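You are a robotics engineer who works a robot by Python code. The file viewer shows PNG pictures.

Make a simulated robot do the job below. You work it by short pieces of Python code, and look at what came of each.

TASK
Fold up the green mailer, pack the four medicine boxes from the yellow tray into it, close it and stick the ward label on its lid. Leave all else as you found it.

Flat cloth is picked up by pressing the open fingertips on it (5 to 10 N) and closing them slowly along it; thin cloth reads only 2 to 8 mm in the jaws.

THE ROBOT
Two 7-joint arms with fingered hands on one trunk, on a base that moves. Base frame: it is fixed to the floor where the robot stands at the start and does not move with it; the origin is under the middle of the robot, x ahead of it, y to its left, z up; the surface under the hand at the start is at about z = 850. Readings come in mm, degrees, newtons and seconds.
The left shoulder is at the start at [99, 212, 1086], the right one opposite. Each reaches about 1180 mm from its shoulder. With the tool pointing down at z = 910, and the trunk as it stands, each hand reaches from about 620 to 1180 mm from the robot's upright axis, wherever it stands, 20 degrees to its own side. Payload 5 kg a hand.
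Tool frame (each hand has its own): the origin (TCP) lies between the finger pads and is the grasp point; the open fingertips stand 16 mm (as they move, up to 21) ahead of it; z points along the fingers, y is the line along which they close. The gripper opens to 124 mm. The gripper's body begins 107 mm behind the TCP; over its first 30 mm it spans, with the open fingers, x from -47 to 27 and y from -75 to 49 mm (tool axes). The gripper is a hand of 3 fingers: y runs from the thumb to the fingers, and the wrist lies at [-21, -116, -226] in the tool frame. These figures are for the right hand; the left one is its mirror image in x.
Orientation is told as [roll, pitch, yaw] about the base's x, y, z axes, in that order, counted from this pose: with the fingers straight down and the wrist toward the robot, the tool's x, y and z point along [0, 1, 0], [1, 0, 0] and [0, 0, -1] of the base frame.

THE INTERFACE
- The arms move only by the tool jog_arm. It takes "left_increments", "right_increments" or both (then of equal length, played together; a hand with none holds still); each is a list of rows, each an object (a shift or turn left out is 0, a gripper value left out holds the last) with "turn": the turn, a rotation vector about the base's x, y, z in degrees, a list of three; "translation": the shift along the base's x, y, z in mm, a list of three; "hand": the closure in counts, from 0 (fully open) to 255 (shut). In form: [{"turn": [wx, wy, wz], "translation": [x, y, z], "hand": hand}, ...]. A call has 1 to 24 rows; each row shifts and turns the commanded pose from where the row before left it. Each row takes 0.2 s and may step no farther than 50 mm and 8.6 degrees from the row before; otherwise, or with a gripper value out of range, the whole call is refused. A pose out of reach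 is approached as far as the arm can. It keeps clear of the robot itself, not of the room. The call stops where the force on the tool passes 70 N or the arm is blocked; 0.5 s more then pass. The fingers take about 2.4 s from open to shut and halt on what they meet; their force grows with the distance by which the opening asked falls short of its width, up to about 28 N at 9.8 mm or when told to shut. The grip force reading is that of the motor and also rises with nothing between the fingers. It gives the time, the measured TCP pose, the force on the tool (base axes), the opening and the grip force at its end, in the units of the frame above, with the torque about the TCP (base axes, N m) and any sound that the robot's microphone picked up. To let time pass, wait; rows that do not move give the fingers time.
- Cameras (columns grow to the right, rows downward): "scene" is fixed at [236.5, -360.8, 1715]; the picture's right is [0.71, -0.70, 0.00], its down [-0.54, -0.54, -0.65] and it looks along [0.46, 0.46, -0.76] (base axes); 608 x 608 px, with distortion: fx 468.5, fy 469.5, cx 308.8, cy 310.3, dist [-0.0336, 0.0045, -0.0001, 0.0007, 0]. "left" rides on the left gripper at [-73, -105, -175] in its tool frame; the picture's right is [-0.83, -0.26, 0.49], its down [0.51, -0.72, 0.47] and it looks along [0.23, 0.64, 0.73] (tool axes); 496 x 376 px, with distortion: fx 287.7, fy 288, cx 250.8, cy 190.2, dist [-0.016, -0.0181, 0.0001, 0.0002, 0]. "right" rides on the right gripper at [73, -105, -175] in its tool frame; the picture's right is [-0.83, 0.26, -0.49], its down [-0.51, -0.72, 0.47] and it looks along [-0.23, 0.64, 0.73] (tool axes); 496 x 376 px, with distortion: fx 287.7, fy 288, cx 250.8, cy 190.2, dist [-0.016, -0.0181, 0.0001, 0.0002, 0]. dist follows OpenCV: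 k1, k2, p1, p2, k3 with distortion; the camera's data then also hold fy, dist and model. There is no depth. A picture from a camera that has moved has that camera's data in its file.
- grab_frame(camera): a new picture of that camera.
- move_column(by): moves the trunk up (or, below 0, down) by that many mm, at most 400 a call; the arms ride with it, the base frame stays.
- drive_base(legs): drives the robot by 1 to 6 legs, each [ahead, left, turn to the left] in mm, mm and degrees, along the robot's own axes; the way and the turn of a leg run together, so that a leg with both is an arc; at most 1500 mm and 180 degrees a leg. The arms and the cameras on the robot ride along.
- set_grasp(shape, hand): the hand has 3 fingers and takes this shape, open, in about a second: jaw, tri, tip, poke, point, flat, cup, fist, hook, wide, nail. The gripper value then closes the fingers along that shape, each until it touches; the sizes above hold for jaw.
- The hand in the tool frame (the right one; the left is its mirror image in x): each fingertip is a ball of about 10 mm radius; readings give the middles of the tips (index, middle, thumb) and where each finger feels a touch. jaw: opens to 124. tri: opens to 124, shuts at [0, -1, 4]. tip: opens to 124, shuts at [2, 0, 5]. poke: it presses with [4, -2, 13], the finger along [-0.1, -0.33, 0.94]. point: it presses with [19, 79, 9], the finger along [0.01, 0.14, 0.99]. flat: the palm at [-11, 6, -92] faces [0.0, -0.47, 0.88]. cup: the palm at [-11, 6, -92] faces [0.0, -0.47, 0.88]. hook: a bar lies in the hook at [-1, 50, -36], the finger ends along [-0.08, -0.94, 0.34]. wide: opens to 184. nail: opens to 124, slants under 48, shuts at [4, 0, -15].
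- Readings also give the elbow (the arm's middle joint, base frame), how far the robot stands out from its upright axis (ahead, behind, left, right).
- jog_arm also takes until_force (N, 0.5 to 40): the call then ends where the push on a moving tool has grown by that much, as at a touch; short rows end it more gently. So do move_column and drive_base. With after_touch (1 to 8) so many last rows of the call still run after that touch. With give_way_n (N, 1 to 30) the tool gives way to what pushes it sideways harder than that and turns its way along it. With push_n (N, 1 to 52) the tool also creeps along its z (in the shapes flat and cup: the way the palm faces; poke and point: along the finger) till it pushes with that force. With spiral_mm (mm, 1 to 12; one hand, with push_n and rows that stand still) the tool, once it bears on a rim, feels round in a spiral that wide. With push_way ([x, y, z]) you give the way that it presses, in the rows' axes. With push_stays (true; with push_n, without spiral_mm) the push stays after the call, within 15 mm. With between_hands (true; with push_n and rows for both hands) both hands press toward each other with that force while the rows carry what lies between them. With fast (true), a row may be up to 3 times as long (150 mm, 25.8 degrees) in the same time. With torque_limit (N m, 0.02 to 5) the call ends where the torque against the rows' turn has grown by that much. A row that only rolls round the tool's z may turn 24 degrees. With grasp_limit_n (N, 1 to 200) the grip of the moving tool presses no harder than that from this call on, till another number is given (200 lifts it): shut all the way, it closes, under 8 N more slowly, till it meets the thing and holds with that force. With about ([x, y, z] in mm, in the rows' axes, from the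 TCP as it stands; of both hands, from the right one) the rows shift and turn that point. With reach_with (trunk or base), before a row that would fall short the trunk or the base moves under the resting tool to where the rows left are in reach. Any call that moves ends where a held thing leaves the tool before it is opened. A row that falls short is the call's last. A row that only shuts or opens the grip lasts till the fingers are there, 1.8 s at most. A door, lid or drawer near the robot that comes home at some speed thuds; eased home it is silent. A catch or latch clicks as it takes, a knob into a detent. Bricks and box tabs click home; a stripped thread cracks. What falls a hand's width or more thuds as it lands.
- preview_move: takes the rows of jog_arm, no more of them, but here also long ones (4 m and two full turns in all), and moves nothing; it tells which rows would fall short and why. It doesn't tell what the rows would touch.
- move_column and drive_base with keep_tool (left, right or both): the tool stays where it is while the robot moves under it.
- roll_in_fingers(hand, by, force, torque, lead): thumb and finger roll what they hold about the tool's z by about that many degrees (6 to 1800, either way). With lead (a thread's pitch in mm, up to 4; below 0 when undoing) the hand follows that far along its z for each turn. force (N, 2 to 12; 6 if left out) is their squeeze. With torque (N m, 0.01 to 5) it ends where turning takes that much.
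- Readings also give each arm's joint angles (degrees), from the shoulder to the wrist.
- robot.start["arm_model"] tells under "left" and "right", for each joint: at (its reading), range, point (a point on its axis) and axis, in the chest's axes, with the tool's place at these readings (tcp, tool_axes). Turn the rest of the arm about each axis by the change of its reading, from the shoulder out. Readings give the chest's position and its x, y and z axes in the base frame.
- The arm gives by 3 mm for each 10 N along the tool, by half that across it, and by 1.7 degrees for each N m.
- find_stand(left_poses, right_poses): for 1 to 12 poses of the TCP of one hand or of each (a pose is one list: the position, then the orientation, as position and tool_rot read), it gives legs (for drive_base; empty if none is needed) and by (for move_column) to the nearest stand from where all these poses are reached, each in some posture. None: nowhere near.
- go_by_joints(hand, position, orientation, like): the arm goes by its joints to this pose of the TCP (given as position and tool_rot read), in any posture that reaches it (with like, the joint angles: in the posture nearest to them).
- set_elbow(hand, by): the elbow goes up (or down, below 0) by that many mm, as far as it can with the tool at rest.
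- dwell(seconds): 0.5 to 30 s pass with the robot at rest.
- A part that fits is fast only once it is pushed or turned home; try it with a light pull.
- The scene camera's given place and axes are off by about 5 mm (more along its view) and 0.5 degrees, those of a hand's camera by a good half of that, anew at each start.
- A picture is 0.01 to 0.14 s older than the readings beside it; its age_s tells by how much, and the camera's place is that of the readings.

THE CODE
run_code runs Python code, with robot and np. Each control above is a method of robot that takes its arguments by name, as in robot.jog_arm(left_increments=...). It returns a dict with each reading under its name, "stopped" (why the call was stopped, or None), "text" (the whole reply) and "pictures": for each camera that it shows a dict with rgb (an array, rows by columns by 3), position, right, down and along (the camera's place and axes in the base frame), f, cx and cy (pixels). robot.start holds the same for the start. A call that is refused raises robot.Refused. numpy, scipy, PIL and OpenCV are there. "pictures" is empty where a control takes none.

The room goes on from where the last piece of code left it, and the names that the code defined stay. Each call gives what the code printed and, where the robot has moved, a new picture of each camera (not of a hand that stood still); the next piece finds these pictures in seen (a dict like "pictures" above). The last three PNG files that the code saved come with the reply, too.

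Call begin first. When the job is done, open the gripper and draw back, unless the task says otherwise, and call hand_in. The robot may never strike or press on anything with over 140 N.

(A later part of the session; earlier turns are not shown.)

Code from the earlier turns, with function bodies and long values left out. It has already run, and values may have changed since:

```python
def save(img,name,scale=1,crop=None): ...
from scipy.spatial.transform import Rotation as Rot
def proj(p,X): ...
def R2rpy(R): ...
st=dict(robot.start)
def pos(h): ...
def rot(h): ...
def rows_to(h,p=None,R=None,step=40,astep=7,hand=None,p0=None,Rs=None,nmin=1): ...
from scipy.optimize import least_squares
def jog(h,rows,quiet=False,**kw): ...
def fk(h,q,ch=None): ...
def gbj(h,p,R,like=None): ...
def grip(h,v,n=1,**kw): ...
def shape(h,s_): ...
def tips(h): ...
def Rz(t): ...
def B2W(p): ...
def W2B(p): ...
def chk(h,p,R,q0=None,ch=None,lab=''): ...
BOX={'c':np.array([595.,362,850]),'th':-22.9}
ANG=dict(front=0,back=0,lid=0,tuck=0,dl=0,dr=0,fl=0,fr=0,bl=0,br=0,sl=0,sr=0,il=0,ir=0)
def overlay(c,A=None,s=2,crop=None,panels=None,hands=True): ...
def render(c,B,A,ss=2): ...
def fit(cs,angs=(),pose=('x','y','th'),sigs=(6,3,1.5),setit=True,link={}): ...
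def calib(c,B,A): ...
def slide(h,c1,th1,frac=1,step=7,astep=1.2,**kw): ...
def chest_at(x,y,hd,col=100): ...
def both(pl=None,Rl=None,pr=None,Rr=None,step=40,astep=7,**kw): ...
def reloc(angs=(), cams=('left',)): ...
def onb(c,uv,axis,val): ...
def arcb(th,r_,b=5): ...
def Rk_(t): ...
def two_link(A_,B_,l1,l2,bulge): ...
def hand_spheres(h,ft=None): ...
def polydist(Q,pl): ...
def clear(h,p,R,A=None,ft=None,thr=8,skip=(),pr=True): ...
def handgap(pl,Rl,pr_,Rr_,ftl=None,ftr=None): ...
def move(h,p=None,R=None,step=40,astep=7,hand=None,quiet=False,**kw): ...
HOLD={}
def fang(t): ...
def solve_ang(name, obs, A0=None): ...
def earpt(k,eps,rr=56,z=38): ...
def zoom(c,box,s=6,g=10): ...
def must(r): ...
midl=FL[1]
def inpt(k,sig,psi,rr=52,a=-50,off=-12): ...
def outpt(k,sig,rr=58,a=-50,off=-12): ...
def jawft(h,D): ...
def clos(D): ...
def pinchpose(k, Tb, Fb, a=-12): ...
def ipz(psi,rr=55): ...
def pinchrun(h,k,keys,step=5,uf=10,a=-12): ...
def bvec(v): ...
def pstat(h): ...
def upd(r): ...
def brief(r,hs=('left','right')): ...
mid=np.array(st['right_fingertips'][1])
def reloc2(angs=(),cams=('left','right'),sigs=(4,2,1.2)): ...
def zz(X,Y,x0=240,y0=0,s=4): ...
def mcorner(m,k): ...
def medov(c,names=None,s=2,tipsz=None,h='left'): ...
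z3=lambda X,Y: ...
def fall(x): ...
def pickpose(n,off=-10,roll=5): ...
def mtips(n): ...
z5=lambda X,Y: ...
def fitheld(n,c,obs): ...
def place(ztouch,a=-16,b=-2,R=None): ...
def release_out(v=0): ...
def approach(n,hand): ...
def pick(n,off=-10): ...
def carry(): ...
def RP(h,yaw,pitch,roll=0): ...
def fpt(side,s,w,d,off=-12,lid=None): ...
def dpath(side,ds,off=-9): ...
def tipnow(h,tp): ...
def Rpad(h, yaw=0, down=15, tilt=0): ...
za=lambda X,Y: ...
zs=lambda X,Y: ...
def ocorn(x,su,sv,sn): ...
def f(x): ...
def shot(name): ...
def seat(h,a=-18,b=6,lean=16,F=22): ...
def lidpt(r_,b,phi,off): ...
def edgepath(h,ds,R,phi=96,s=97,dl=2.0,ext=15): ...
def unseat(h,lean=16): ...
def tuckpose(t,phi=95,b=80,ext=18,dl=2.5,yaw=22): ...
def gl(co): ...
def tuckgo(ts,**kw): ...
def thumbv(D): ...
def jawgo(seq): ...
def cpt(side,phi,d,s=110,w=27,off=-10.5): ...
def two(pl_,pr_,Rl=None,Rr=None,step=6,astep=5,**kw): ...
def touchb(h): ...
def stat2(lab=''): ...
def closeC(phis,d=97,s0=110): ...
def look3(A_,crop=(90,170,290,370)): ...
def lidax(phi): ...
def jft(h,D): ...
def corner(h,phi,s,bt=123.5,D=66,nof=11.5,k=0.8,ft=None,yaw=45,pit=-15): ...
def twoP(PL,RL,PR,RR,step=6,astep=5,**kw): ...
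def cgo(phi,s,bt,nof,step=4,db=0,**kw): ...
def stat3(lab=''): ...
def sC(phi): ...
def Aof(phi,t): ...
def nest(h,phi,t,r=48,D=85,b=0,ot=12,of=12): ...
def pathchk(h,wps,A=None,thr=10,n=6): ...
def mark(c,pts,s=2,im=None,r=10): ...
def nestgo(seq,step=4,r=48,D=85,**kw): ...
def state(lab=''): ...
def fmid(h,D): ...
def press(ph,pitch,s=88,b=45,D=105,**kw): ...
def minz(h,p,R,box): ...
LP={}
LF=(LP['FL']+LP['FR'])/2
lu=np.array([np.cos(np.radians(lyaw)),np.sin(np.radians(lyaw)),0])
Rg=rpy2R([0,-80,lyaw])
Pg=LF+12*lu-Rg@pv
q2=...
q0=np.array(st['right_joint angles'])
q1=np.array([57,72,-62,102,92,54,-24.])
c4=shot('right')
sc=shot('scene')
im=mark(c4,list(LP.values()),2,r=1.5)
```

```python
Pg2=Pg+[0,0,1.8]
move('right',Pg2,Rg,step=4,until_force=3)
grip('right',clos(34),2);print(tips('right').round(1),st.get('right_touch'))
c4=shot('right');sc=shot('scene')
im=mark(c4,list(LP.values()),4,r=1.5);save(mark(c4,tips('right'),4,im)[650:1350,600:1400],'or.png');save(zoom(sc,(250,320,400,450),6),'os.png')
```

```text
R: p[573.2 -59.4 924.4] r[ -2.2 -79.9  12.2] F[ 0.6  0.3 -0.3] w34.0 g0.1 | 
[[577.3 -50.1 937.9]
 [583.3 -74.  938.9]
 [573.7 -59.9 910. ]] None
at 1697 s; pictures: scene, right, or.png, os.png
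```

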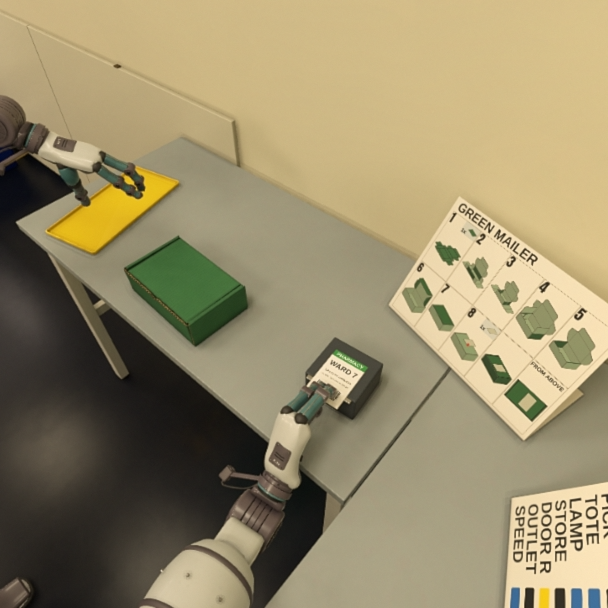

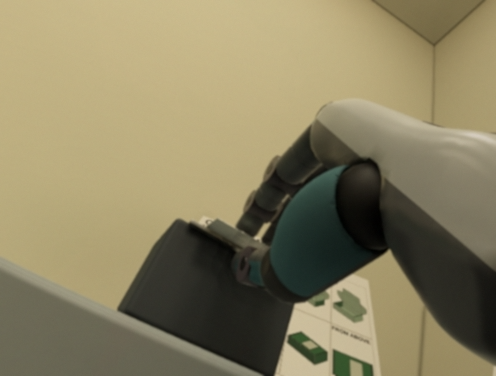

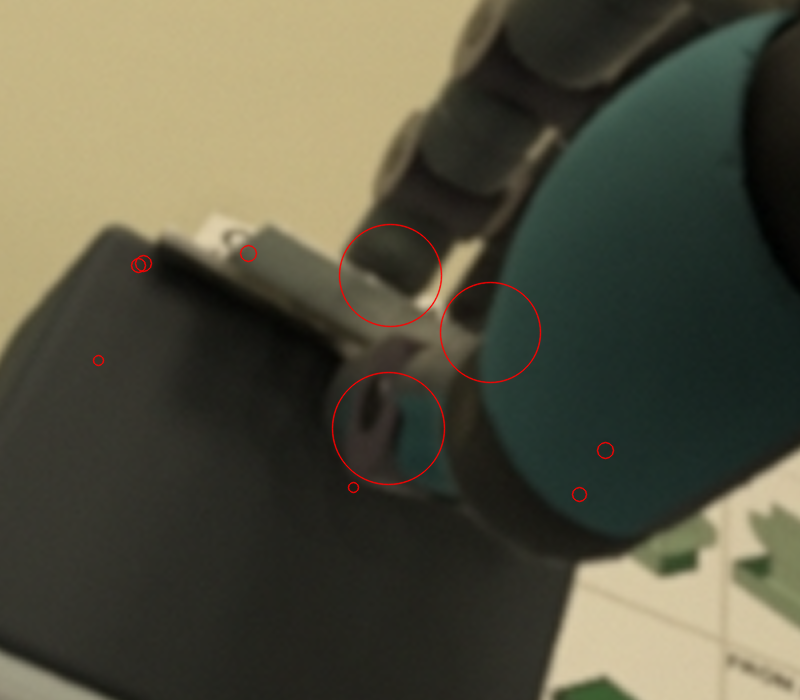

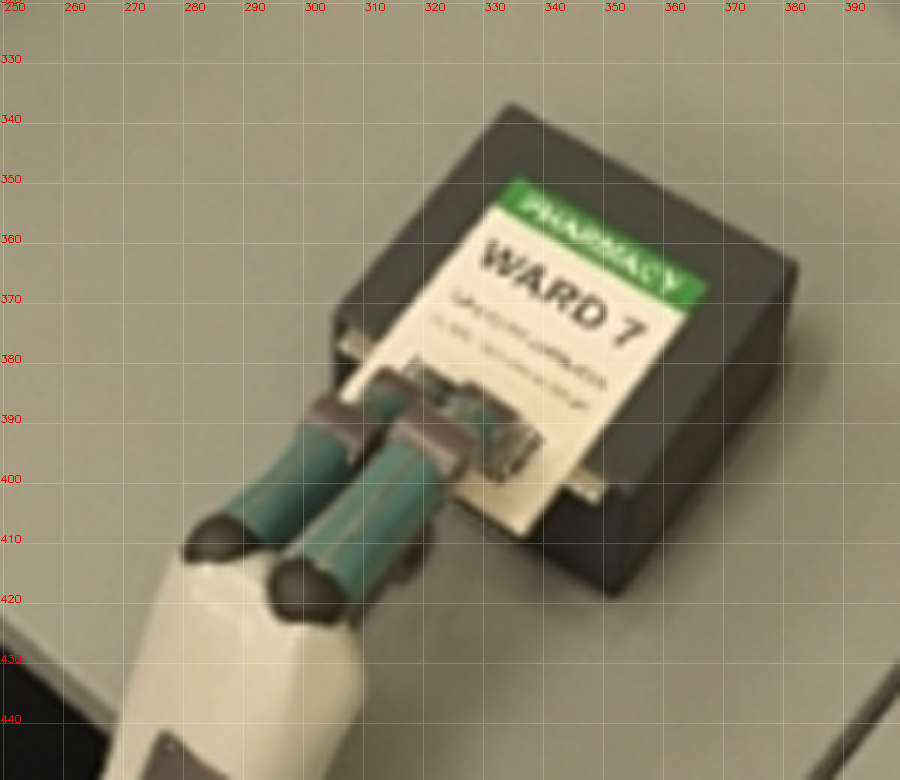

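```python
move('right',Pg2+2.5*lu,Rg,step=2,until_force=3)
r=grip('right',255,3,grasp_limit_n=12);brief(r,('right',));HOLD['right']=True
r=upd(robot.dwell(seconds=.6));print(r['text'][:900])
print(tips('right').round(1),[None if x is None else (pos('right')+rot('right')@np.array(x)).round(1) for x in (st.get('right_touch') or [])])
c4=shot('right');sc=shot('scene')
save(mark(c4,[],4)[650:1350,600:1400],'or.png');save(zoom(sc,(250,320,400,450),6),'os.png')
```

```text
R: p[576.6 -56.7 928.1] r[  1.8 -79.9   8.2] F[ 0.5 -0.5  0.2] w12.0 g0.0 | 
R: p[576.2 -56.7 928.1] r[  1.8 -80.1   8.4] F[ 0.6 -0.6  0.6] w0.0 g12.0 Txxx | 
clock: 1700.0
left_position: [540.6, 599.9, 1059.1]
left_tool_rot: [9.9, -14.9, -49.7]
left_ft_force: [0.8, 0.4, -0.7]
left_mean force: [0.46, -0.19, -0.15]
left_wrist_torque: [-0.01, -0.01, -0.03]
left_width: 118.5
left_grasp_force: 0.0
left_shape: jaw
left_fingertips: [[-8.7, 70.5, 4.4], [16.4, 72.3, 4.4], [-0.2, -71.7, 2.6]]
left_joint angles: [99.1, 52.2, -69.0, 91.6, 85.8, -46.0, -18.6]
left_elbow: [39.3, 938.0, 1188.6]
right_position: [576.2, -56.7, 928.3]
right_tool_rot: [1.8, -80.1, 8.4]
right_ft_force: [0.4, 1.1, 0.0]
right_mean force: [-0.17, 0.44, 0.66]
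right_wrist_torque: [-0.04, -0.05, 0.02]
right_width: 0.0
right_grasp_force: 12.0
right_shape: jaw
right_fingertips: [[7.9, 7.8, 4.4], [-15.7, 8.6, 5.2], [0.2, -8.3, 3.6]]
right_touch: [[8.2, 1.3, 5.6], [-14.9, -0.1, 6.4], [0.5, -0.2, 1.7]]
right_joint angles: [56.0, 54.0, -51.5, 76.5, 71.9, 47.2, -9.9]
right_elbow: [-57.3, -21
[[580.4 -48.  935.3]
 [585.5 -71.  935.8]
 [578.2 -56.1 919.5]] [array([580.4, -47.6, 928.7]), array([585. , -70.2, 927. ]), array([577.7, -55.9, 927.8])]
at 1700 s; pictures: scene, right, or.png, os.png
```

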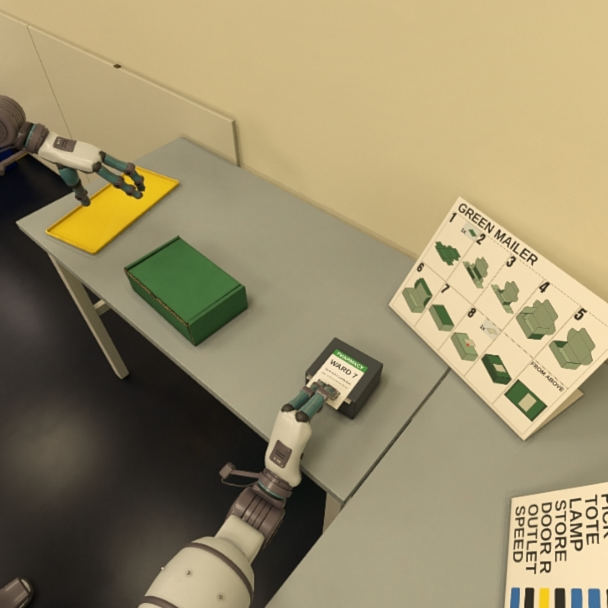

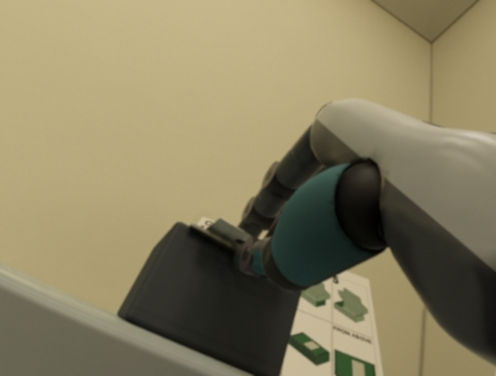

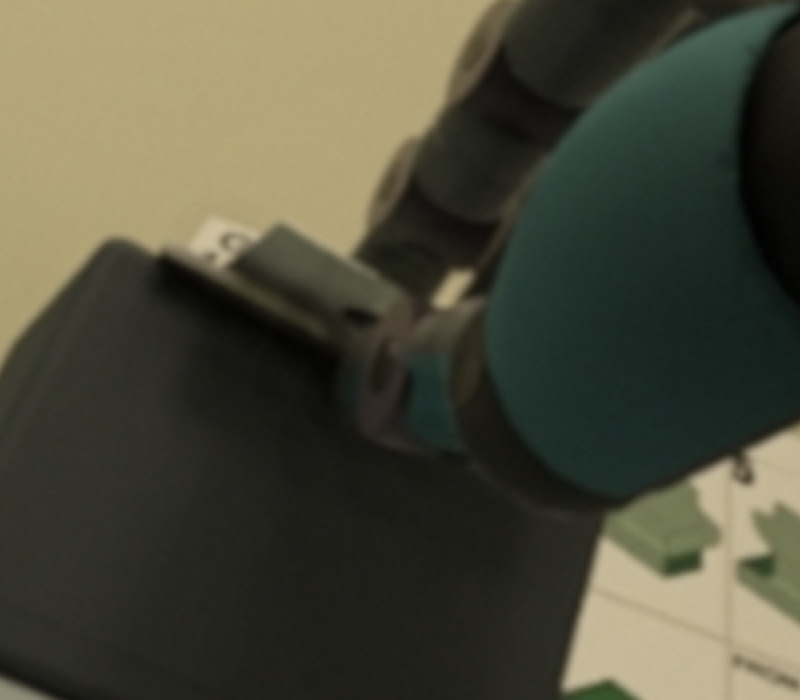

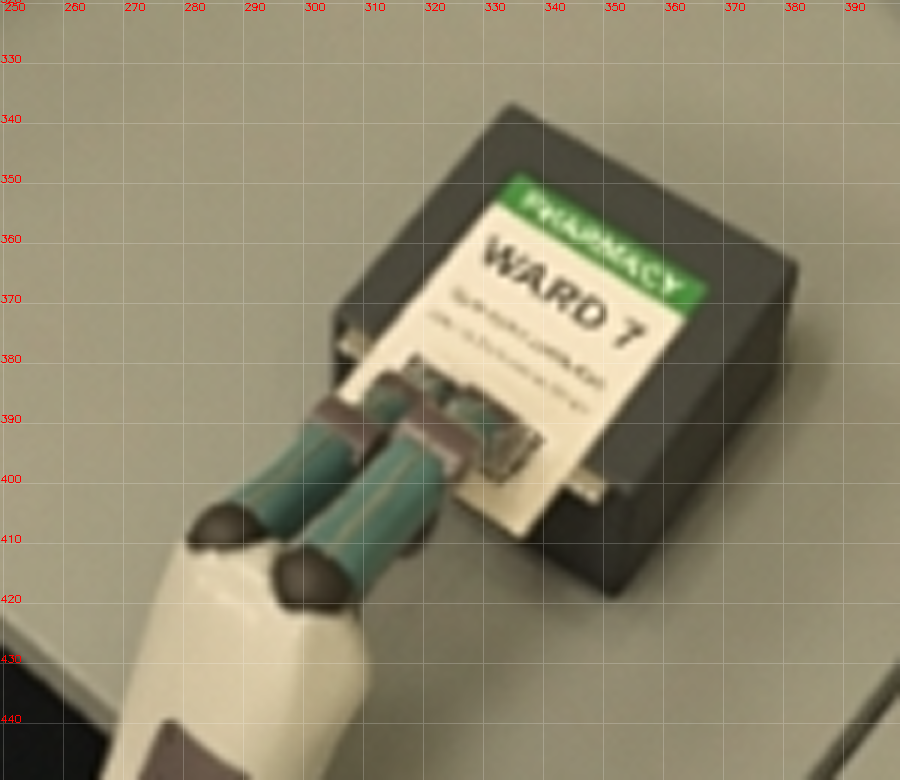

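```python
lv=np.array([-lu[1],lu[0],0]);LF2=LF.copy();LF2[2]=927
LT={'o':rot('right').T@(LF2-pos('right')),'u':rot('right').T@lu,'v':rot('right').T@lv};print(LT)
for i in range(3):
    d=-2*lu+np.array([0,0,2.0])
    r=jog('right',[{'translation':d.tolist()}]*3,until_force=6)
    upd(robot.dwell(seconds=.6));print(st['right_mean force'],r.get('heard'))
    if r['stopped']: break
c4=shot('right');sc=shot('scene')
save(mark(c4,[],4)[650:1350,600:1400],'or.png');save(zoom(sc,(250,320,400,450),6),'os.png')
```

```text
{'o': array([ -3.2,  -3. , -10. ]), 'u': array([-0. ,  0.2,  1. ]), 'v': array([ 1., -0.,  0.])}
R: p[570.2 -58.5 933.4] r[  2.1 -80.    8. ] F[0.4 0.2 1.1] w0.0 g12.3 Txxx | 
[0.23, 0.03, -0.01] None
R: p[565.1 -59.  938. ] r[  1.6 -80.    8.4] F[-0.4  0.1 -0.7] w0.0 g12.2 Txxx | 
[-0.05, 0.15, -0.12] None
R: p[559.4 -60.5 945.3] r[  2.2 -80.    8. ] F[0.5 0.2 0.5] w0.0 g12.0 Txxx | 
[0.08, 0.02, 0.09] None
at 1705 s; pictures: scene, right, or.png, os.png
```

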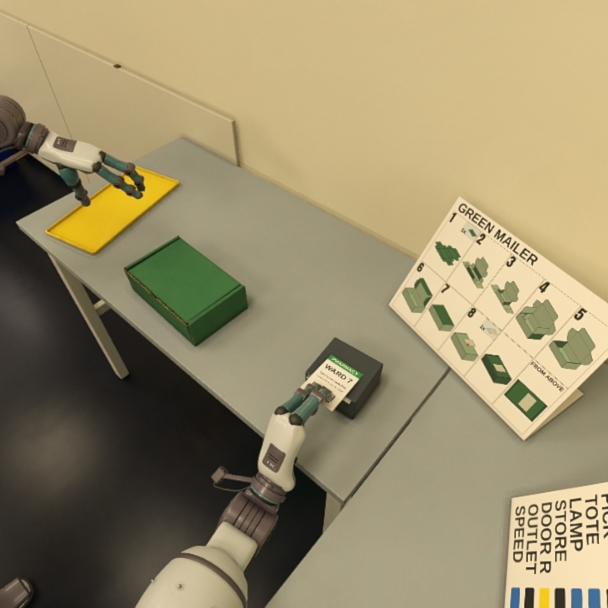

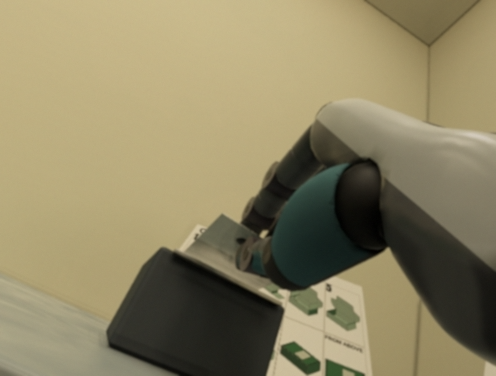

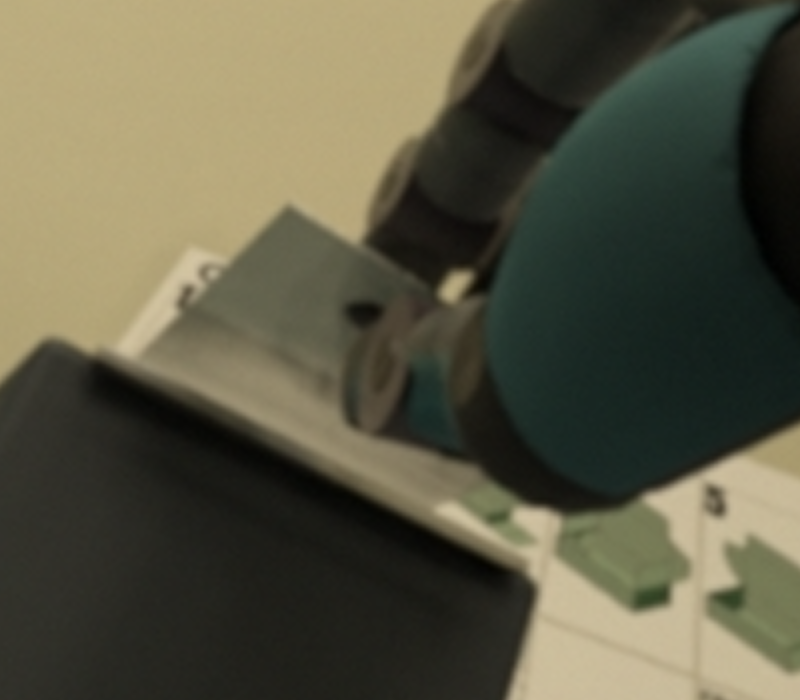

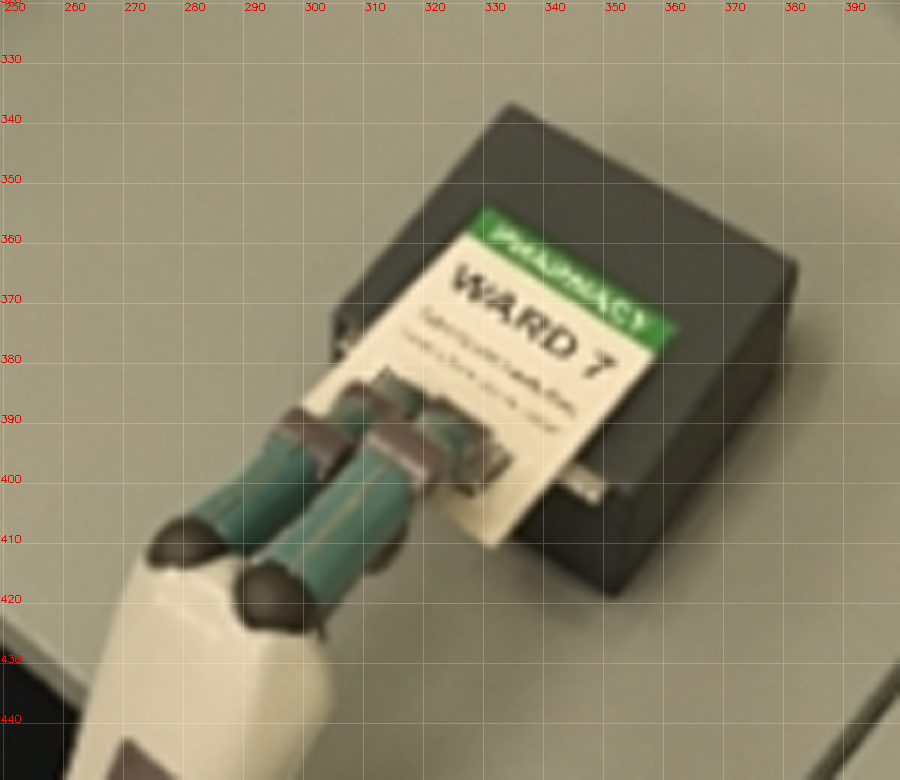

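```python
r=jog('right',[{'translation':(-1.5*lu+np.array([0,0,4.0])).tolist()}]*18,until_force=6)
upd(robot.dwell(seconds=1))
c4=shot('right');sc=shot('scene')
save(zoom(c4,(130,170,330,350),5),'or.png');save(zoom(sc,(230,320,400,450),6),'os.png');print(st['right_joint angles'],st['right_fingertips'],st['right_touch'])
```

```text
R: p[ 531.5  -66.5 1017.8] r[  1.9 -80.1   8.2] F[-0.2 -0.6 -0.8] w0.0 g12.0 Txxx | 
[51.4, 63.7, -45.5, 92.0, 82.3, 43.2, -18.2] [[7.9, 7.8, 4.4], [-16.0, 7.0, 4.9], [0.2, -7.9, 2.5]] [[7.8, 0.6, 3.7], [-16.3, -1.8, 3.5], [-0.4, 0.5, 4.3]]
at 1710 s; pictures: scene, right, or.png, os.png
```

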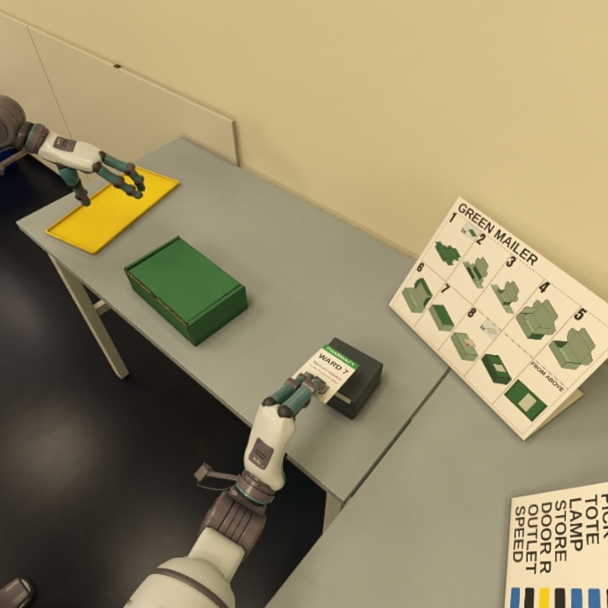

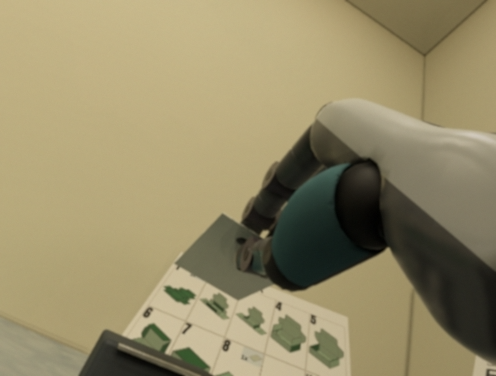

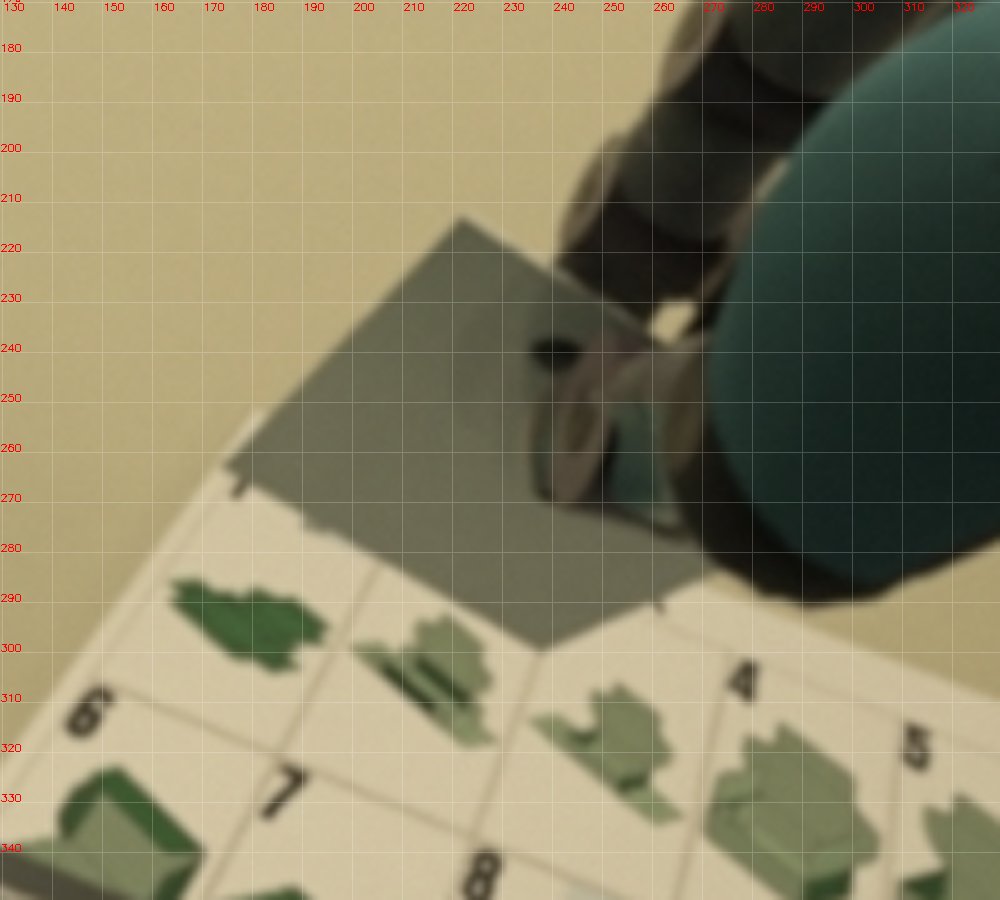

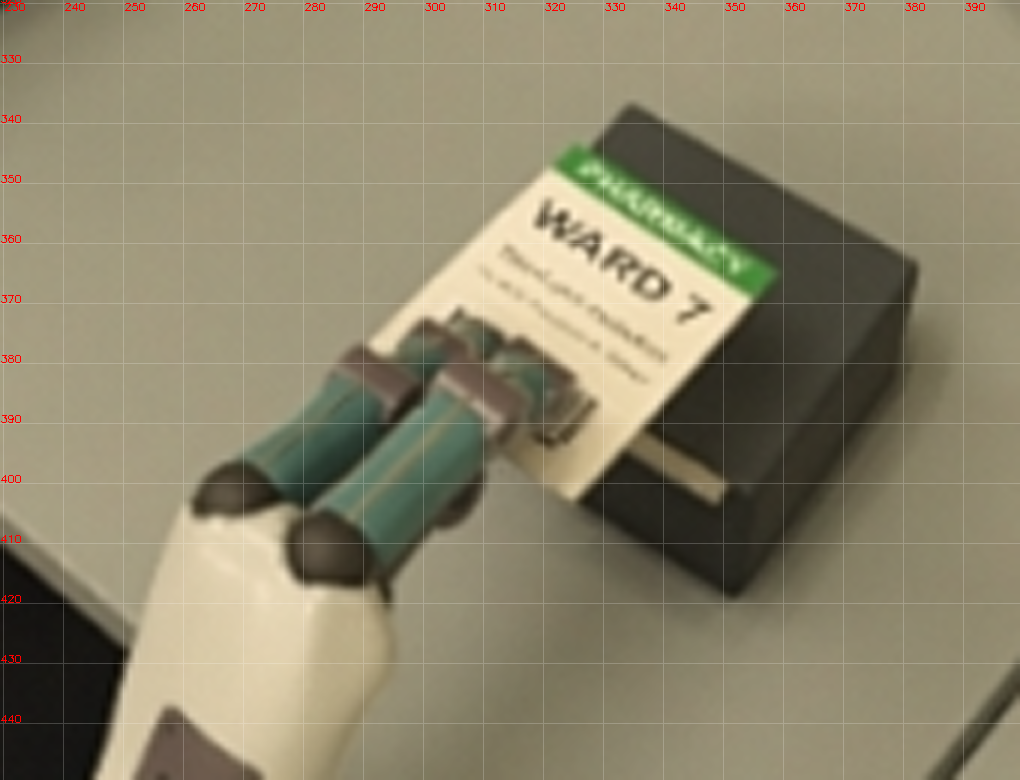

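```python
LC={'FL':[0,38.5,0],'FR':[0,-38.5,0],'BL':[116,38.5,0],'BR':[116,-38.5,0]}
def labfit(obs,touch=True,x0=None):
    # pose of label in tool frame; obs: (cam, name, uv, weight)
    Rt,pt=rot('right'),pos('right');R0_=np.array([[0,1,0],[0,0,1],[1,0,0]],float)
    def un(x): return x[:3],Rot.from_rotvec(x[3:],degrees=True).as_matrix()@R0_
    def f(x):
        o,Rl=un(x);out=[]
        for c,n,uv,w in obs: out+=list(w*(proj(c,(pt+Rt@(o+Rl@LC[n]))[None])[0]-uv))
        if touch: out.append(1.0*(Rl[:,2]@(np.array([-2,0,4.])-o)))
        out+=list(0.15*(x[[0,2]]-[-3.2,-10]))
        return np.array(out)
    s=least_squares(f,[-3.2,0,-10,0,0,0]);o,Rl=un(s.x);print(s.x.round(1),s.fun.round(1))
    print({n:(pt+Rt@(o+Rl@np.array(v))).round(1).tolist() for n,v in LC.items()});return o,Rl
o_,Rl_=labfit([(c4,'FL',(222,213),1),(c4,'BL',(174,263),1),(c4,'BR',(238,300),1)])
o2,Rl2=labfit([(c4,'FL',(222,213),1),(c4,'BL',(174,263),1),(c4,'BR',(238,300),1),(sc,'BL',(325.5,343),.5),(sc,'BR',(359.3,364.7),.5),(sc,'FR',(325.5,403.3),.5)])
for tilt in (10,15):
    Rw=Rz(BOX['th'])@Rot.from_euler('y',tilt,degrees=True).as_matrix();Rt=Rw@Rl_.T
    far=B2W([58,-21.5,80]);Pt=far-Rt@(o_+Rl_@[116,0,0]);print(tilt,W2B(Pt),R2rpy(Rt),clear('right',Pt,Rt,ANG,thr=20,pr=False))
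    for dy,dx in ((0,0),(150,-50),(250,-60),(350,-60)):
        chk('right',Pt-[dx,dy,0],Rt,st['right_joint angles'],lab=str((dx,dy)))
```

```text
[ -2.2   0.3 -15.1  -0.2  -0.7   3.8] [-0.1  0.3 -0.4 -0.4  0.4  0.4 -0.4  0.1 -0.8]
{'FL': [511.5, -33.2, 1023.4], 'FR': [523.1, -109.1, 1018.1], 'BL': [624.2, -14.5, 1003.6], 'BR': [635.9, -90.4, 998.3]}
[-3.4  2.4 -9.9 -0.2 -0.6  4.5] [-0.5  1.4  0.  -0.7 -0.7  0.2 -0.2  1.2 -0.2  1.8 -1.6  2.4 -2.5 -0.   0. ]
{'FL': [517.1, -33.4, 1024.9], 'FR': [528.7, -109.3, 1018.7], 'BL': [629.8, -14.5, 1005.2], 'BR': [641.4, -90.4, 999.0]}
10 [-41.5 -19.1  97. ] [-19.4 -79.1  22.6] {'front:thumbT': -11, 'front:thumb': 7, 'lid:thumbT': -12, 'lid:middleT': 12, 'lid:indexT': 11, 'lid:thumb': 17, 'tuck:thumbT': -11, 'tuck:thumb': 15}
(0, 0) right [520.8 369.6 947. ] [-19.4 -79.1  22.6] q [ 53.  23. -53.  94.  94.  50. -75.] err 0.0 0.0 elb [-10.  -6. 877.] wr [280. 329. 875.]
(-50, 150) right [570.8 219.6 947. ] [-19.4 -79.1  22.6] q [ 55.  35. -50.  91.  92.  45. -60.] err 0.0 0.0 elb [-17. -93. 920.] wr [330. 179. 875.]
(-60, 250) right [580.8 119.6 947. ] [-19.4 -79.1  22.6] q [ 54.  42. -48.  89.  88.  44. -48.] err 0.0 0.0 elb [ -35. -144.  950.] wr [340.  79. 875.]
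(-60, 350) right [580.8  19.6 947. ] [-19.4 -79.1  22.6] q [ 54.  49. -47.  85.  84.  44. -35.] err 0.0 0.0 elb [ -55. -189.  984.] wr [340. -21. 875.]
15 [-39.6 -19.1 105.6] [-12.9 -74.3  16.3] {'front:thumbT': -3, 'front:thumb': 7, 'lid:thumbT': -3, 'lid:middleT': 20, 'lid:indexT': 19, 'lid:thumb': 15, 'tuck:thumbT': -3, 'tuck:thumb': 15}
(0, 0) right [522.7 369.6 955.6] [-12.9 -74.3  16.3] q [ 57.  26. -57.  98. 106.  52. -82.] err 0.0 0.0 elb [  9. -24. 898.] wr [277. 329. 905.]
(-50, 150) right [572.7 219.6 955.6] [-12.9 -74.3  16.3] q [ 58.  38. -53.  94. 104.  45. -67.] err 0.0 0.0 elb [  -6. -111.  942.] wr [327. 179. 905.]
(-60, 250) right [582.7 119.6 955.6] [-12.9 -74.3  16.3] q [ 56.  45. -49.  92. 100.  41. -56.] err 0.0 0.0 elb [ -31. -160.  968.] wr [337.  79. 905.]
(-60, 350) right [582.7  19.6 955.6] [-12.9 -74.3  16.3] q [ 54.  51. -47.  89.  93.  39. -42.] err 0.0 0.0 elb [ -57. -201.  997.] wr [337. -21. 905.]
at 1710 s; pictures: none, as the robot has not moved
```

```python
shape('left','flat');ftF=np.array(st['left_fingertips']);print(ftF,mid,midl)
oL=np.array([-2.6,0.8,-12.]);RL_=Rl_.copy()
def labpose(tilt,far=(58,-21.5,80)):
    Rw=Rz(BOX['th'])@Rot.from_euler('y',tilt,degrees=True).as_matrix();Rt=Rw@RL_.T
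    return B2W(far)-Rt@(oL+RL_@[116,0,0]),Rt
Pt,Rt=labpose(22);print(W2B(Pt),R2rpy(Rt),clear('right',Pt,Rt,ANG,thr=20,pr=False));chk('right',Pt,Rt,st['right_joint angles'])
for yaw in (45,60,70):
  for pitch in (5,-5,-15):
    R=RP('left',yaw,pitch);P=B2W([46,-21.5,95])-R@ftF[1]
    print(yaw,pitch,[W2B(P+R@f).round().tolist() for f in ftF],clear('left',P,R,ANG,thr=25,pr=False),handgap(P,R,Pt,Rt));chk('left',P,R,st['left_joint angles'])
```

```text
[[-15.4 116.5 -28.4]
 [ 15.3 126.5 -18.5]
 [-60.1  63.  -55.9]] [-15.  130.2 -24. ] [ 14.8 131.6 -24.3]
[-38.8 -18.8 118. ] [ -8.5 -67.5  12.1] {'front:thumbT': 15, 'front:thumb': 19, 'lid:thumbT': 14, 'tuck:thumbT': 14}
 right [523.5 370.  968. ] [ -8.5 -67.5  12.1] q [ 63.  29. -63. 102. 122.  56. -89.] err 0.0 0.0 elb [ 41. -48. 935.] wr [273. 329. 948.]
45 5 [[18.0, -37.0, 106.0], [46.0, -21.0, 95.0], [-50.0, -32.0, 138.0]] {'back:middleT': 25, 'lid:middleT': 4, 'lid:indexT': 14} (-17, 'thumbT', 'middleT')
 left [504.3 446.  937.6] [  0.    5.  -42.8] q [100.  35. -79.  87.  74. -60.   6.] err 0.0 0.0 elb [ 129.  834. 1166.] wr [ 449.  527. 1172.]
45 -5 [[17.0, -36.0, 104.0], [46.0, -21.0, 95.0], [-54.0, -28.0, 127.0]] {'back:middleT': 25, 'lid:middleT': 4, 'lid:indexT': 13} (-11, 'thumbT', 'indexT')
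 left [506.7 443.9 915.5] [  0.   -5.  -42.8] q [ 94.  39. -75.  91.  69. -50.   7.] err 0.0 0.0 elb [ 101.  857. 1130.] wr [ 422.  551. 1130.]
45 -15 [[16.0, -35.0, 102.0], [46.0, -21.0, 95.0], [-58.0, -25.0, 115.0]] {'back:middleT': 25, 'lid:thumbT': 22, 'lid:middleT': 4, 'lid:indexT': 10} (-13, 'thumbT', 'thumbT')
 left [511.8 439.1 894.4] [  0.  -15.  -42.8] q [ 86.  40. -70.  93.  64. -39.   6.] err 0.0 0.0 elb [  74.  868. 1088.] wr [ 401.  570. 1082.]
60 5 [[15.0, -29.0, 106.0], [46.0, -21.0, 95.0], [-49.0, -7.0, 138.0]] {'back:middleT': 25, 'lid:middleT': 4, 'lid:indexT': 14} (-17, 'thumbT', 'indexT')
 left [527.4 470.4 937.6] [  0.    5.  -57.8] q [100.  34. -77.  78.  88. -61. -20.] err 0.0 0.0 elb [ 136.  823. 1167.] wr [ 494.  563. 1172.]
60 -5 [[14.0, -27.0, 104.0], [46.0, -21.0, 95.0], [-53.0, -2.0, 127.0]] {'back:middleT': 25, 'lid:middleT': 4, 'lid:indexT': 12} (-9, 'thumbT', 'indexT')
 left [529.1 467.7 915.5] [  0.   -5.  -57.8] q [ 95.  37. -74.  81.  90. -51. -24.] err 0.0 0.0 elb [ 112.  846. 1135.] wr [ 475.  593. 1130.]
60 -15 [[13.0, -26.0, 102.0], [46.0, -21.0, 95.0], [-55.0, 2.0, 115.0]] {'back:middleT': 25, 'lid:thumbT': 22, 'lid:middleT': 4, 'lid:indexT': 10} (-1, 'thumbT', 'thumbT')
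 left [532.9 461.7 894.4] [  0.  -15.  -57.8] q [ 88.  39. -70.  81.  94. -42. -32.] err 0.0 0.0 elb [  88.  857. 1098.] wr [ 460.  617. 1082.]
70 5 [[14.0, -23.0, 106.0], [46.0, -21.0, 95.0], [-45.0, 9.0, 138.0]] {'back:middleT': 25, 'lid:middleT': 4, 'lid:indexT': 14} (-2, 'thumbT', 'indexT')
 left [546.  482.9 937.6] [  0.    5.  -67.8] q [100.  31. -75.  70.  94. -66. -37.] err 0.0 0.0 elb [ 147.  803. 1163.] wr [ 530.  580. 1172.]
70 -5 [[13.0, -22.0, 104.0], [46.0, -21.0, 95.0], [-48.0, 15.0, 127.0]] {'back:middleT': 25, 'lid:middleT': 4, 'lid:indexT': 12} (4, 'thumbT', 'indexT')
 left [547.2 479.9 915.5] [  0.   -5.  -67.8] q [ 94.  34. -70.  71.  98. -59. -43.] err 0.0 0.0 elb [ 125.  822. 1127.] wr [ 516.  613. 1130.]
70 -15 [[13.0, -21.0, 102.0], [46.0, -21.0, 95.0], [-49.0, 19.0, 115.0]] {'back:middleT': 25, 'lid:thumbT': 22, 'lid:middleT': 4, 'lid:indexT': 10} (13, 'thumbT', 'indexT')
 left [549.8 473.5 894.4] [  0.  -15.  -67.8] q [ 87.  34. -64.  71. 103. -53. -51.] err 0.0 0.0 elb [ 104.  828. 1086.] wr [ 505.  639. 1082.]
at 1711 s; pictures: scene
```

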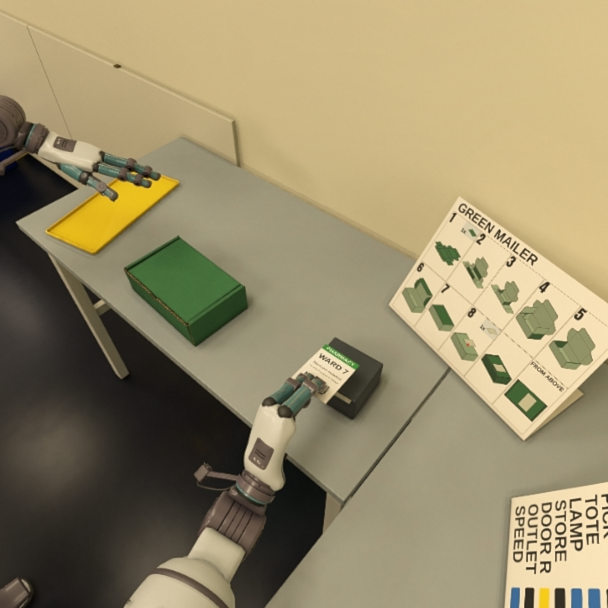

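```python
shape('left','point');upd(robot.dwell(seconds=.5));ftP=np.array(st['left_fingertips']);print(ftP)
def labclear(h,P,R,tilt,far=(58,-21.5,80)):
    S_,Rr,N=hand_spheres(h);X=(S_@R.T+P-BOX['c'])@Rz(BOX['th'])-np.array(far)
    X=X@Rot.from_euler('y',tilt,degrees=True).as_matrix()
    d=np.linalg.norm(np.c_[np.maximum(np.maximum(-116-X[:,0],X[:,0]),0),np.maximum(abs(X[:,1])-38.5,0),X[:,2]],axis=1)-Rr
    return {n:round(min(dd for dd,m in zip(d,N) if m==n)) for n in set(N) if min(dd for dd,m in zip(d,N) if m==n)<20}
def pinpt(tilt,e=15,b=-12,off=10.5):
    t=np.radians(tilt);return np.array([58-e*np.cos(t)+off*np.sin(t),b,80+e*np.sin(t)+off*np.cos(t)])
for yaw in (55,70):
  for pitch in (-15,-25):
   for roll in (0,-12):
    R=RP('left',yaw,pitch,roll);P=B2W(pinpt(20))-R@ftP[0]
    print(yaw,pitch,roll,labclear('left',P,R,20),clear('left',P,R,ANG,thr=20,pr=False),handgap(P,R,*labpose(20)));chk('left',P,R,st['left_joint angles'])
```

```text
[[-18.8  76.9  -0.2]
 [ 13.7  -8.4 -68.7]
 [-23.   36.6 -33.1]]
55 -15 0 {'thumbT': 10, 'indexT': 0} {'lid:indexT': 4} (40, 'thumbT', 'indexT')
 left [579.6 450.6 924.9] [  0.  -15.  -52.8] q [ 92.  35. -70.  76.  91. -42. -26.] err 0.0 0.0 elb [ 116.  830. 1116.] wr [ 494.  599. 1113.]
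55 -15 -12 {'thumbT': 14, 'indexT': 0} {'lid:indexT': 4} (47, 'thumbT', 'indexT')
 left [579.8 449.5 921.1] [-12.  -15.  -52.8] q [ 90.  31. -64.  66. 103. -52. -35.] err 0.0 0.0 elb [ 127.  802. 1098.] wr [ 532.  624. 1100.]
55 -25 0 {'thumbT': 4, 'indexT': 0} {'lid:thumbT': 16, 'lid:indexT': 4, 'lid:thumb': 12} (41, 'thumbT', 'indexT')
 left [582.4 446.9 912.3] [  0.  -25.  -52.8] q [ 85.  36. -65.  77.  96. -34. -36.] err 0.0 0.0 elb [  92.  837. 1075.] wr [ 478.  619. 1068.]
55 -25 -12 {'thumbT': 8, 'indexT': 0} {'lid:thumbT': 16, 'lid:indexT': 4, 'lid:thumb': 13} (48, 'thumbT', 'indexT')
 left [583.  445.3 908.8] [-12.  -25.  -52.8] q [ 83.  31. -57.  66. 108. -47. -46.] err 0.0 0.0 elb [ 105.  803. 1056.] wr [ 518.  643. 1056.]
70 -15 0 {'thumbT': 17, 'indexT': 0} {'lid:indexT': 4} (52, 'thumbT', 'indexT')
 left [598.8 455.9 924.9] [  0.  -15.  -67.8] q [ 91.  28. -62.  61. 104. -57. -54.] err 0.0 0.0 elb [ 141.  781. 1105.] wr [ 554.  622. 1113.]
70 -15 -12 {'thumbT': 20, 'indexT': 0} {'lid:indexT': 4} (59, 'thumbT', 'indexT')
 left [598.8 454.8 921.1] [-12.  -15.  -67.8] q [ 93.  21. -58.  45. 109. -70. -58.] err 0.0 0.0 elb [ 165.  730. 1110.] wr [ 598.  636. 1100.]
70 -25 0 {'thumbT': 12, 'indexT': 0} {'lid:thumbT': 16, 'lid:indexT': 4, 'lid:thumb': 12, 'dl:thumb': 17, 'il:thumb': 19} (54, 'thumbT', 'indexT')
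 left [600.6 451.6 912.3] [  0.  -25.  -67.8] q [ 85.  28. -55.  60. 109. -54. -63.] err 0.0 0.0 elb [ 123.  780. 1064.] wr [ 545.  645. 1068.]
70 -25 -12 {'thumbT': 15, 'indexT': 0} {'lid:thumbT': 16, 'lid:indexT': 4, 'lid:thumb': 13, 'dl:thumb': 16, 'il:thumb': 17} (61, 'thumbT', 'indexT')
 left [600.8 449.9 908.8] [-12.  -25.  -67.8] q [ 88.  21. -52.  44. 114. -68. -66.] err 0.0 0.0 elb [ 153.  730. 1079.] wr [ 589.  657. 1056.]
at 1712 s; pictures: scene, left
```

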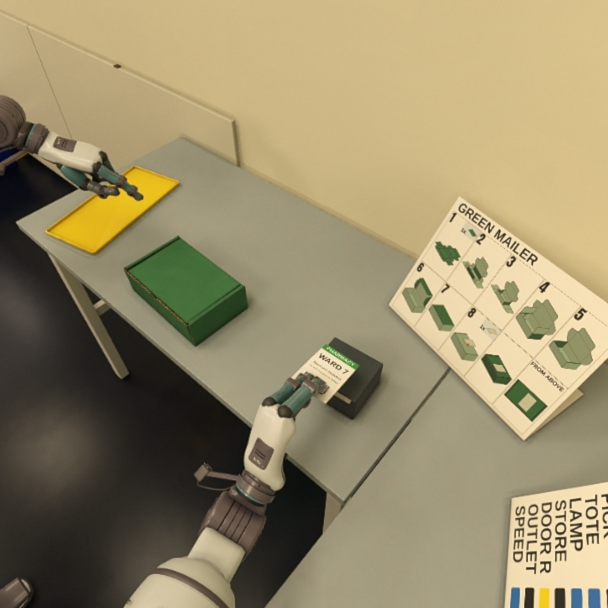

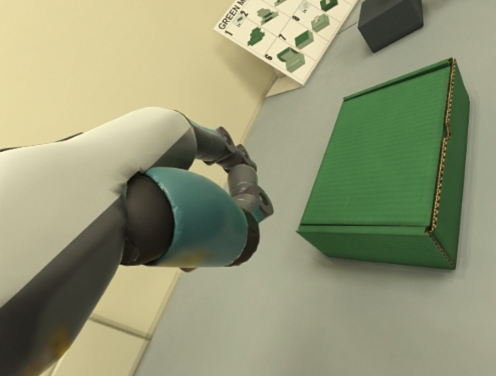

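```python
RpinL=RP('left',65,-22,-5)
Pt,Rt=labpose(20)
print(robot.preview_move(right_increments=rows_to('right',Pt+[0,0,55],Rt,40,7))['text'][:200])
move('right',Pt+[0,0,55],Rt,step=12,astep=3);print(st['right_joint angles'],st['right_elbow'])
move('right',Pt+[0,0,20],Rt,step=6)
upd(robot.dwell(seconds=.6))
sc=shot('scene');cl=shot('left');cr=shot('right')
def labpts(): return {n:pos('right')+rot('right')@(oL+RL_@np.array(v)) for n,v in LC.items()}
tg=[B2W([a,b,80]) for a in (-58,58) for b in (17,-60)]
for c,nm,s,cp in ((cl,'ol.png',4,(270,30,496,290)),(cr,'or.png',3,(80,130,400,376)),(sc,'os.png',6,(110,210,270,360))):
    im=overlay(c,ANG,s,panels=('lid','front','tl','tr'));im=mark(c,list(labpts().values()),s,im,r=1.2);im=mark(c,tg,s,im,r=2.5)
    save(im[cp[1]*s:cp[3]*s,cp[0]*s:cp[2]*s],nm)
```

```text
every row is in reach
right fingertips at the last pose, as now bent (base frame): [[529.0, 380.0, 1025.0], [531.0, 356.0, 1025.0], [523.0, 370.0, 1011.0]]
R: p[ 521.4  371.4 1020.2] r[ -9.6 -70.   13.3] F[ 0.1 -0.7 -0.4] w0.0 g12.3 Txxx | 
[60.9, 27.5, -55.7, 105.7, 123.1, 53.1, -96.2] [29.9, -37.5, 923.9]
R: p[520.8 370.1 985.1] r[ -9.1 -69.2  12.3] F[-0.4  0.  -0.2] w0.0 g11.8 Txxx |
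at 1723 s; pictures: scene, right, ol.png, or.png, os.png
```

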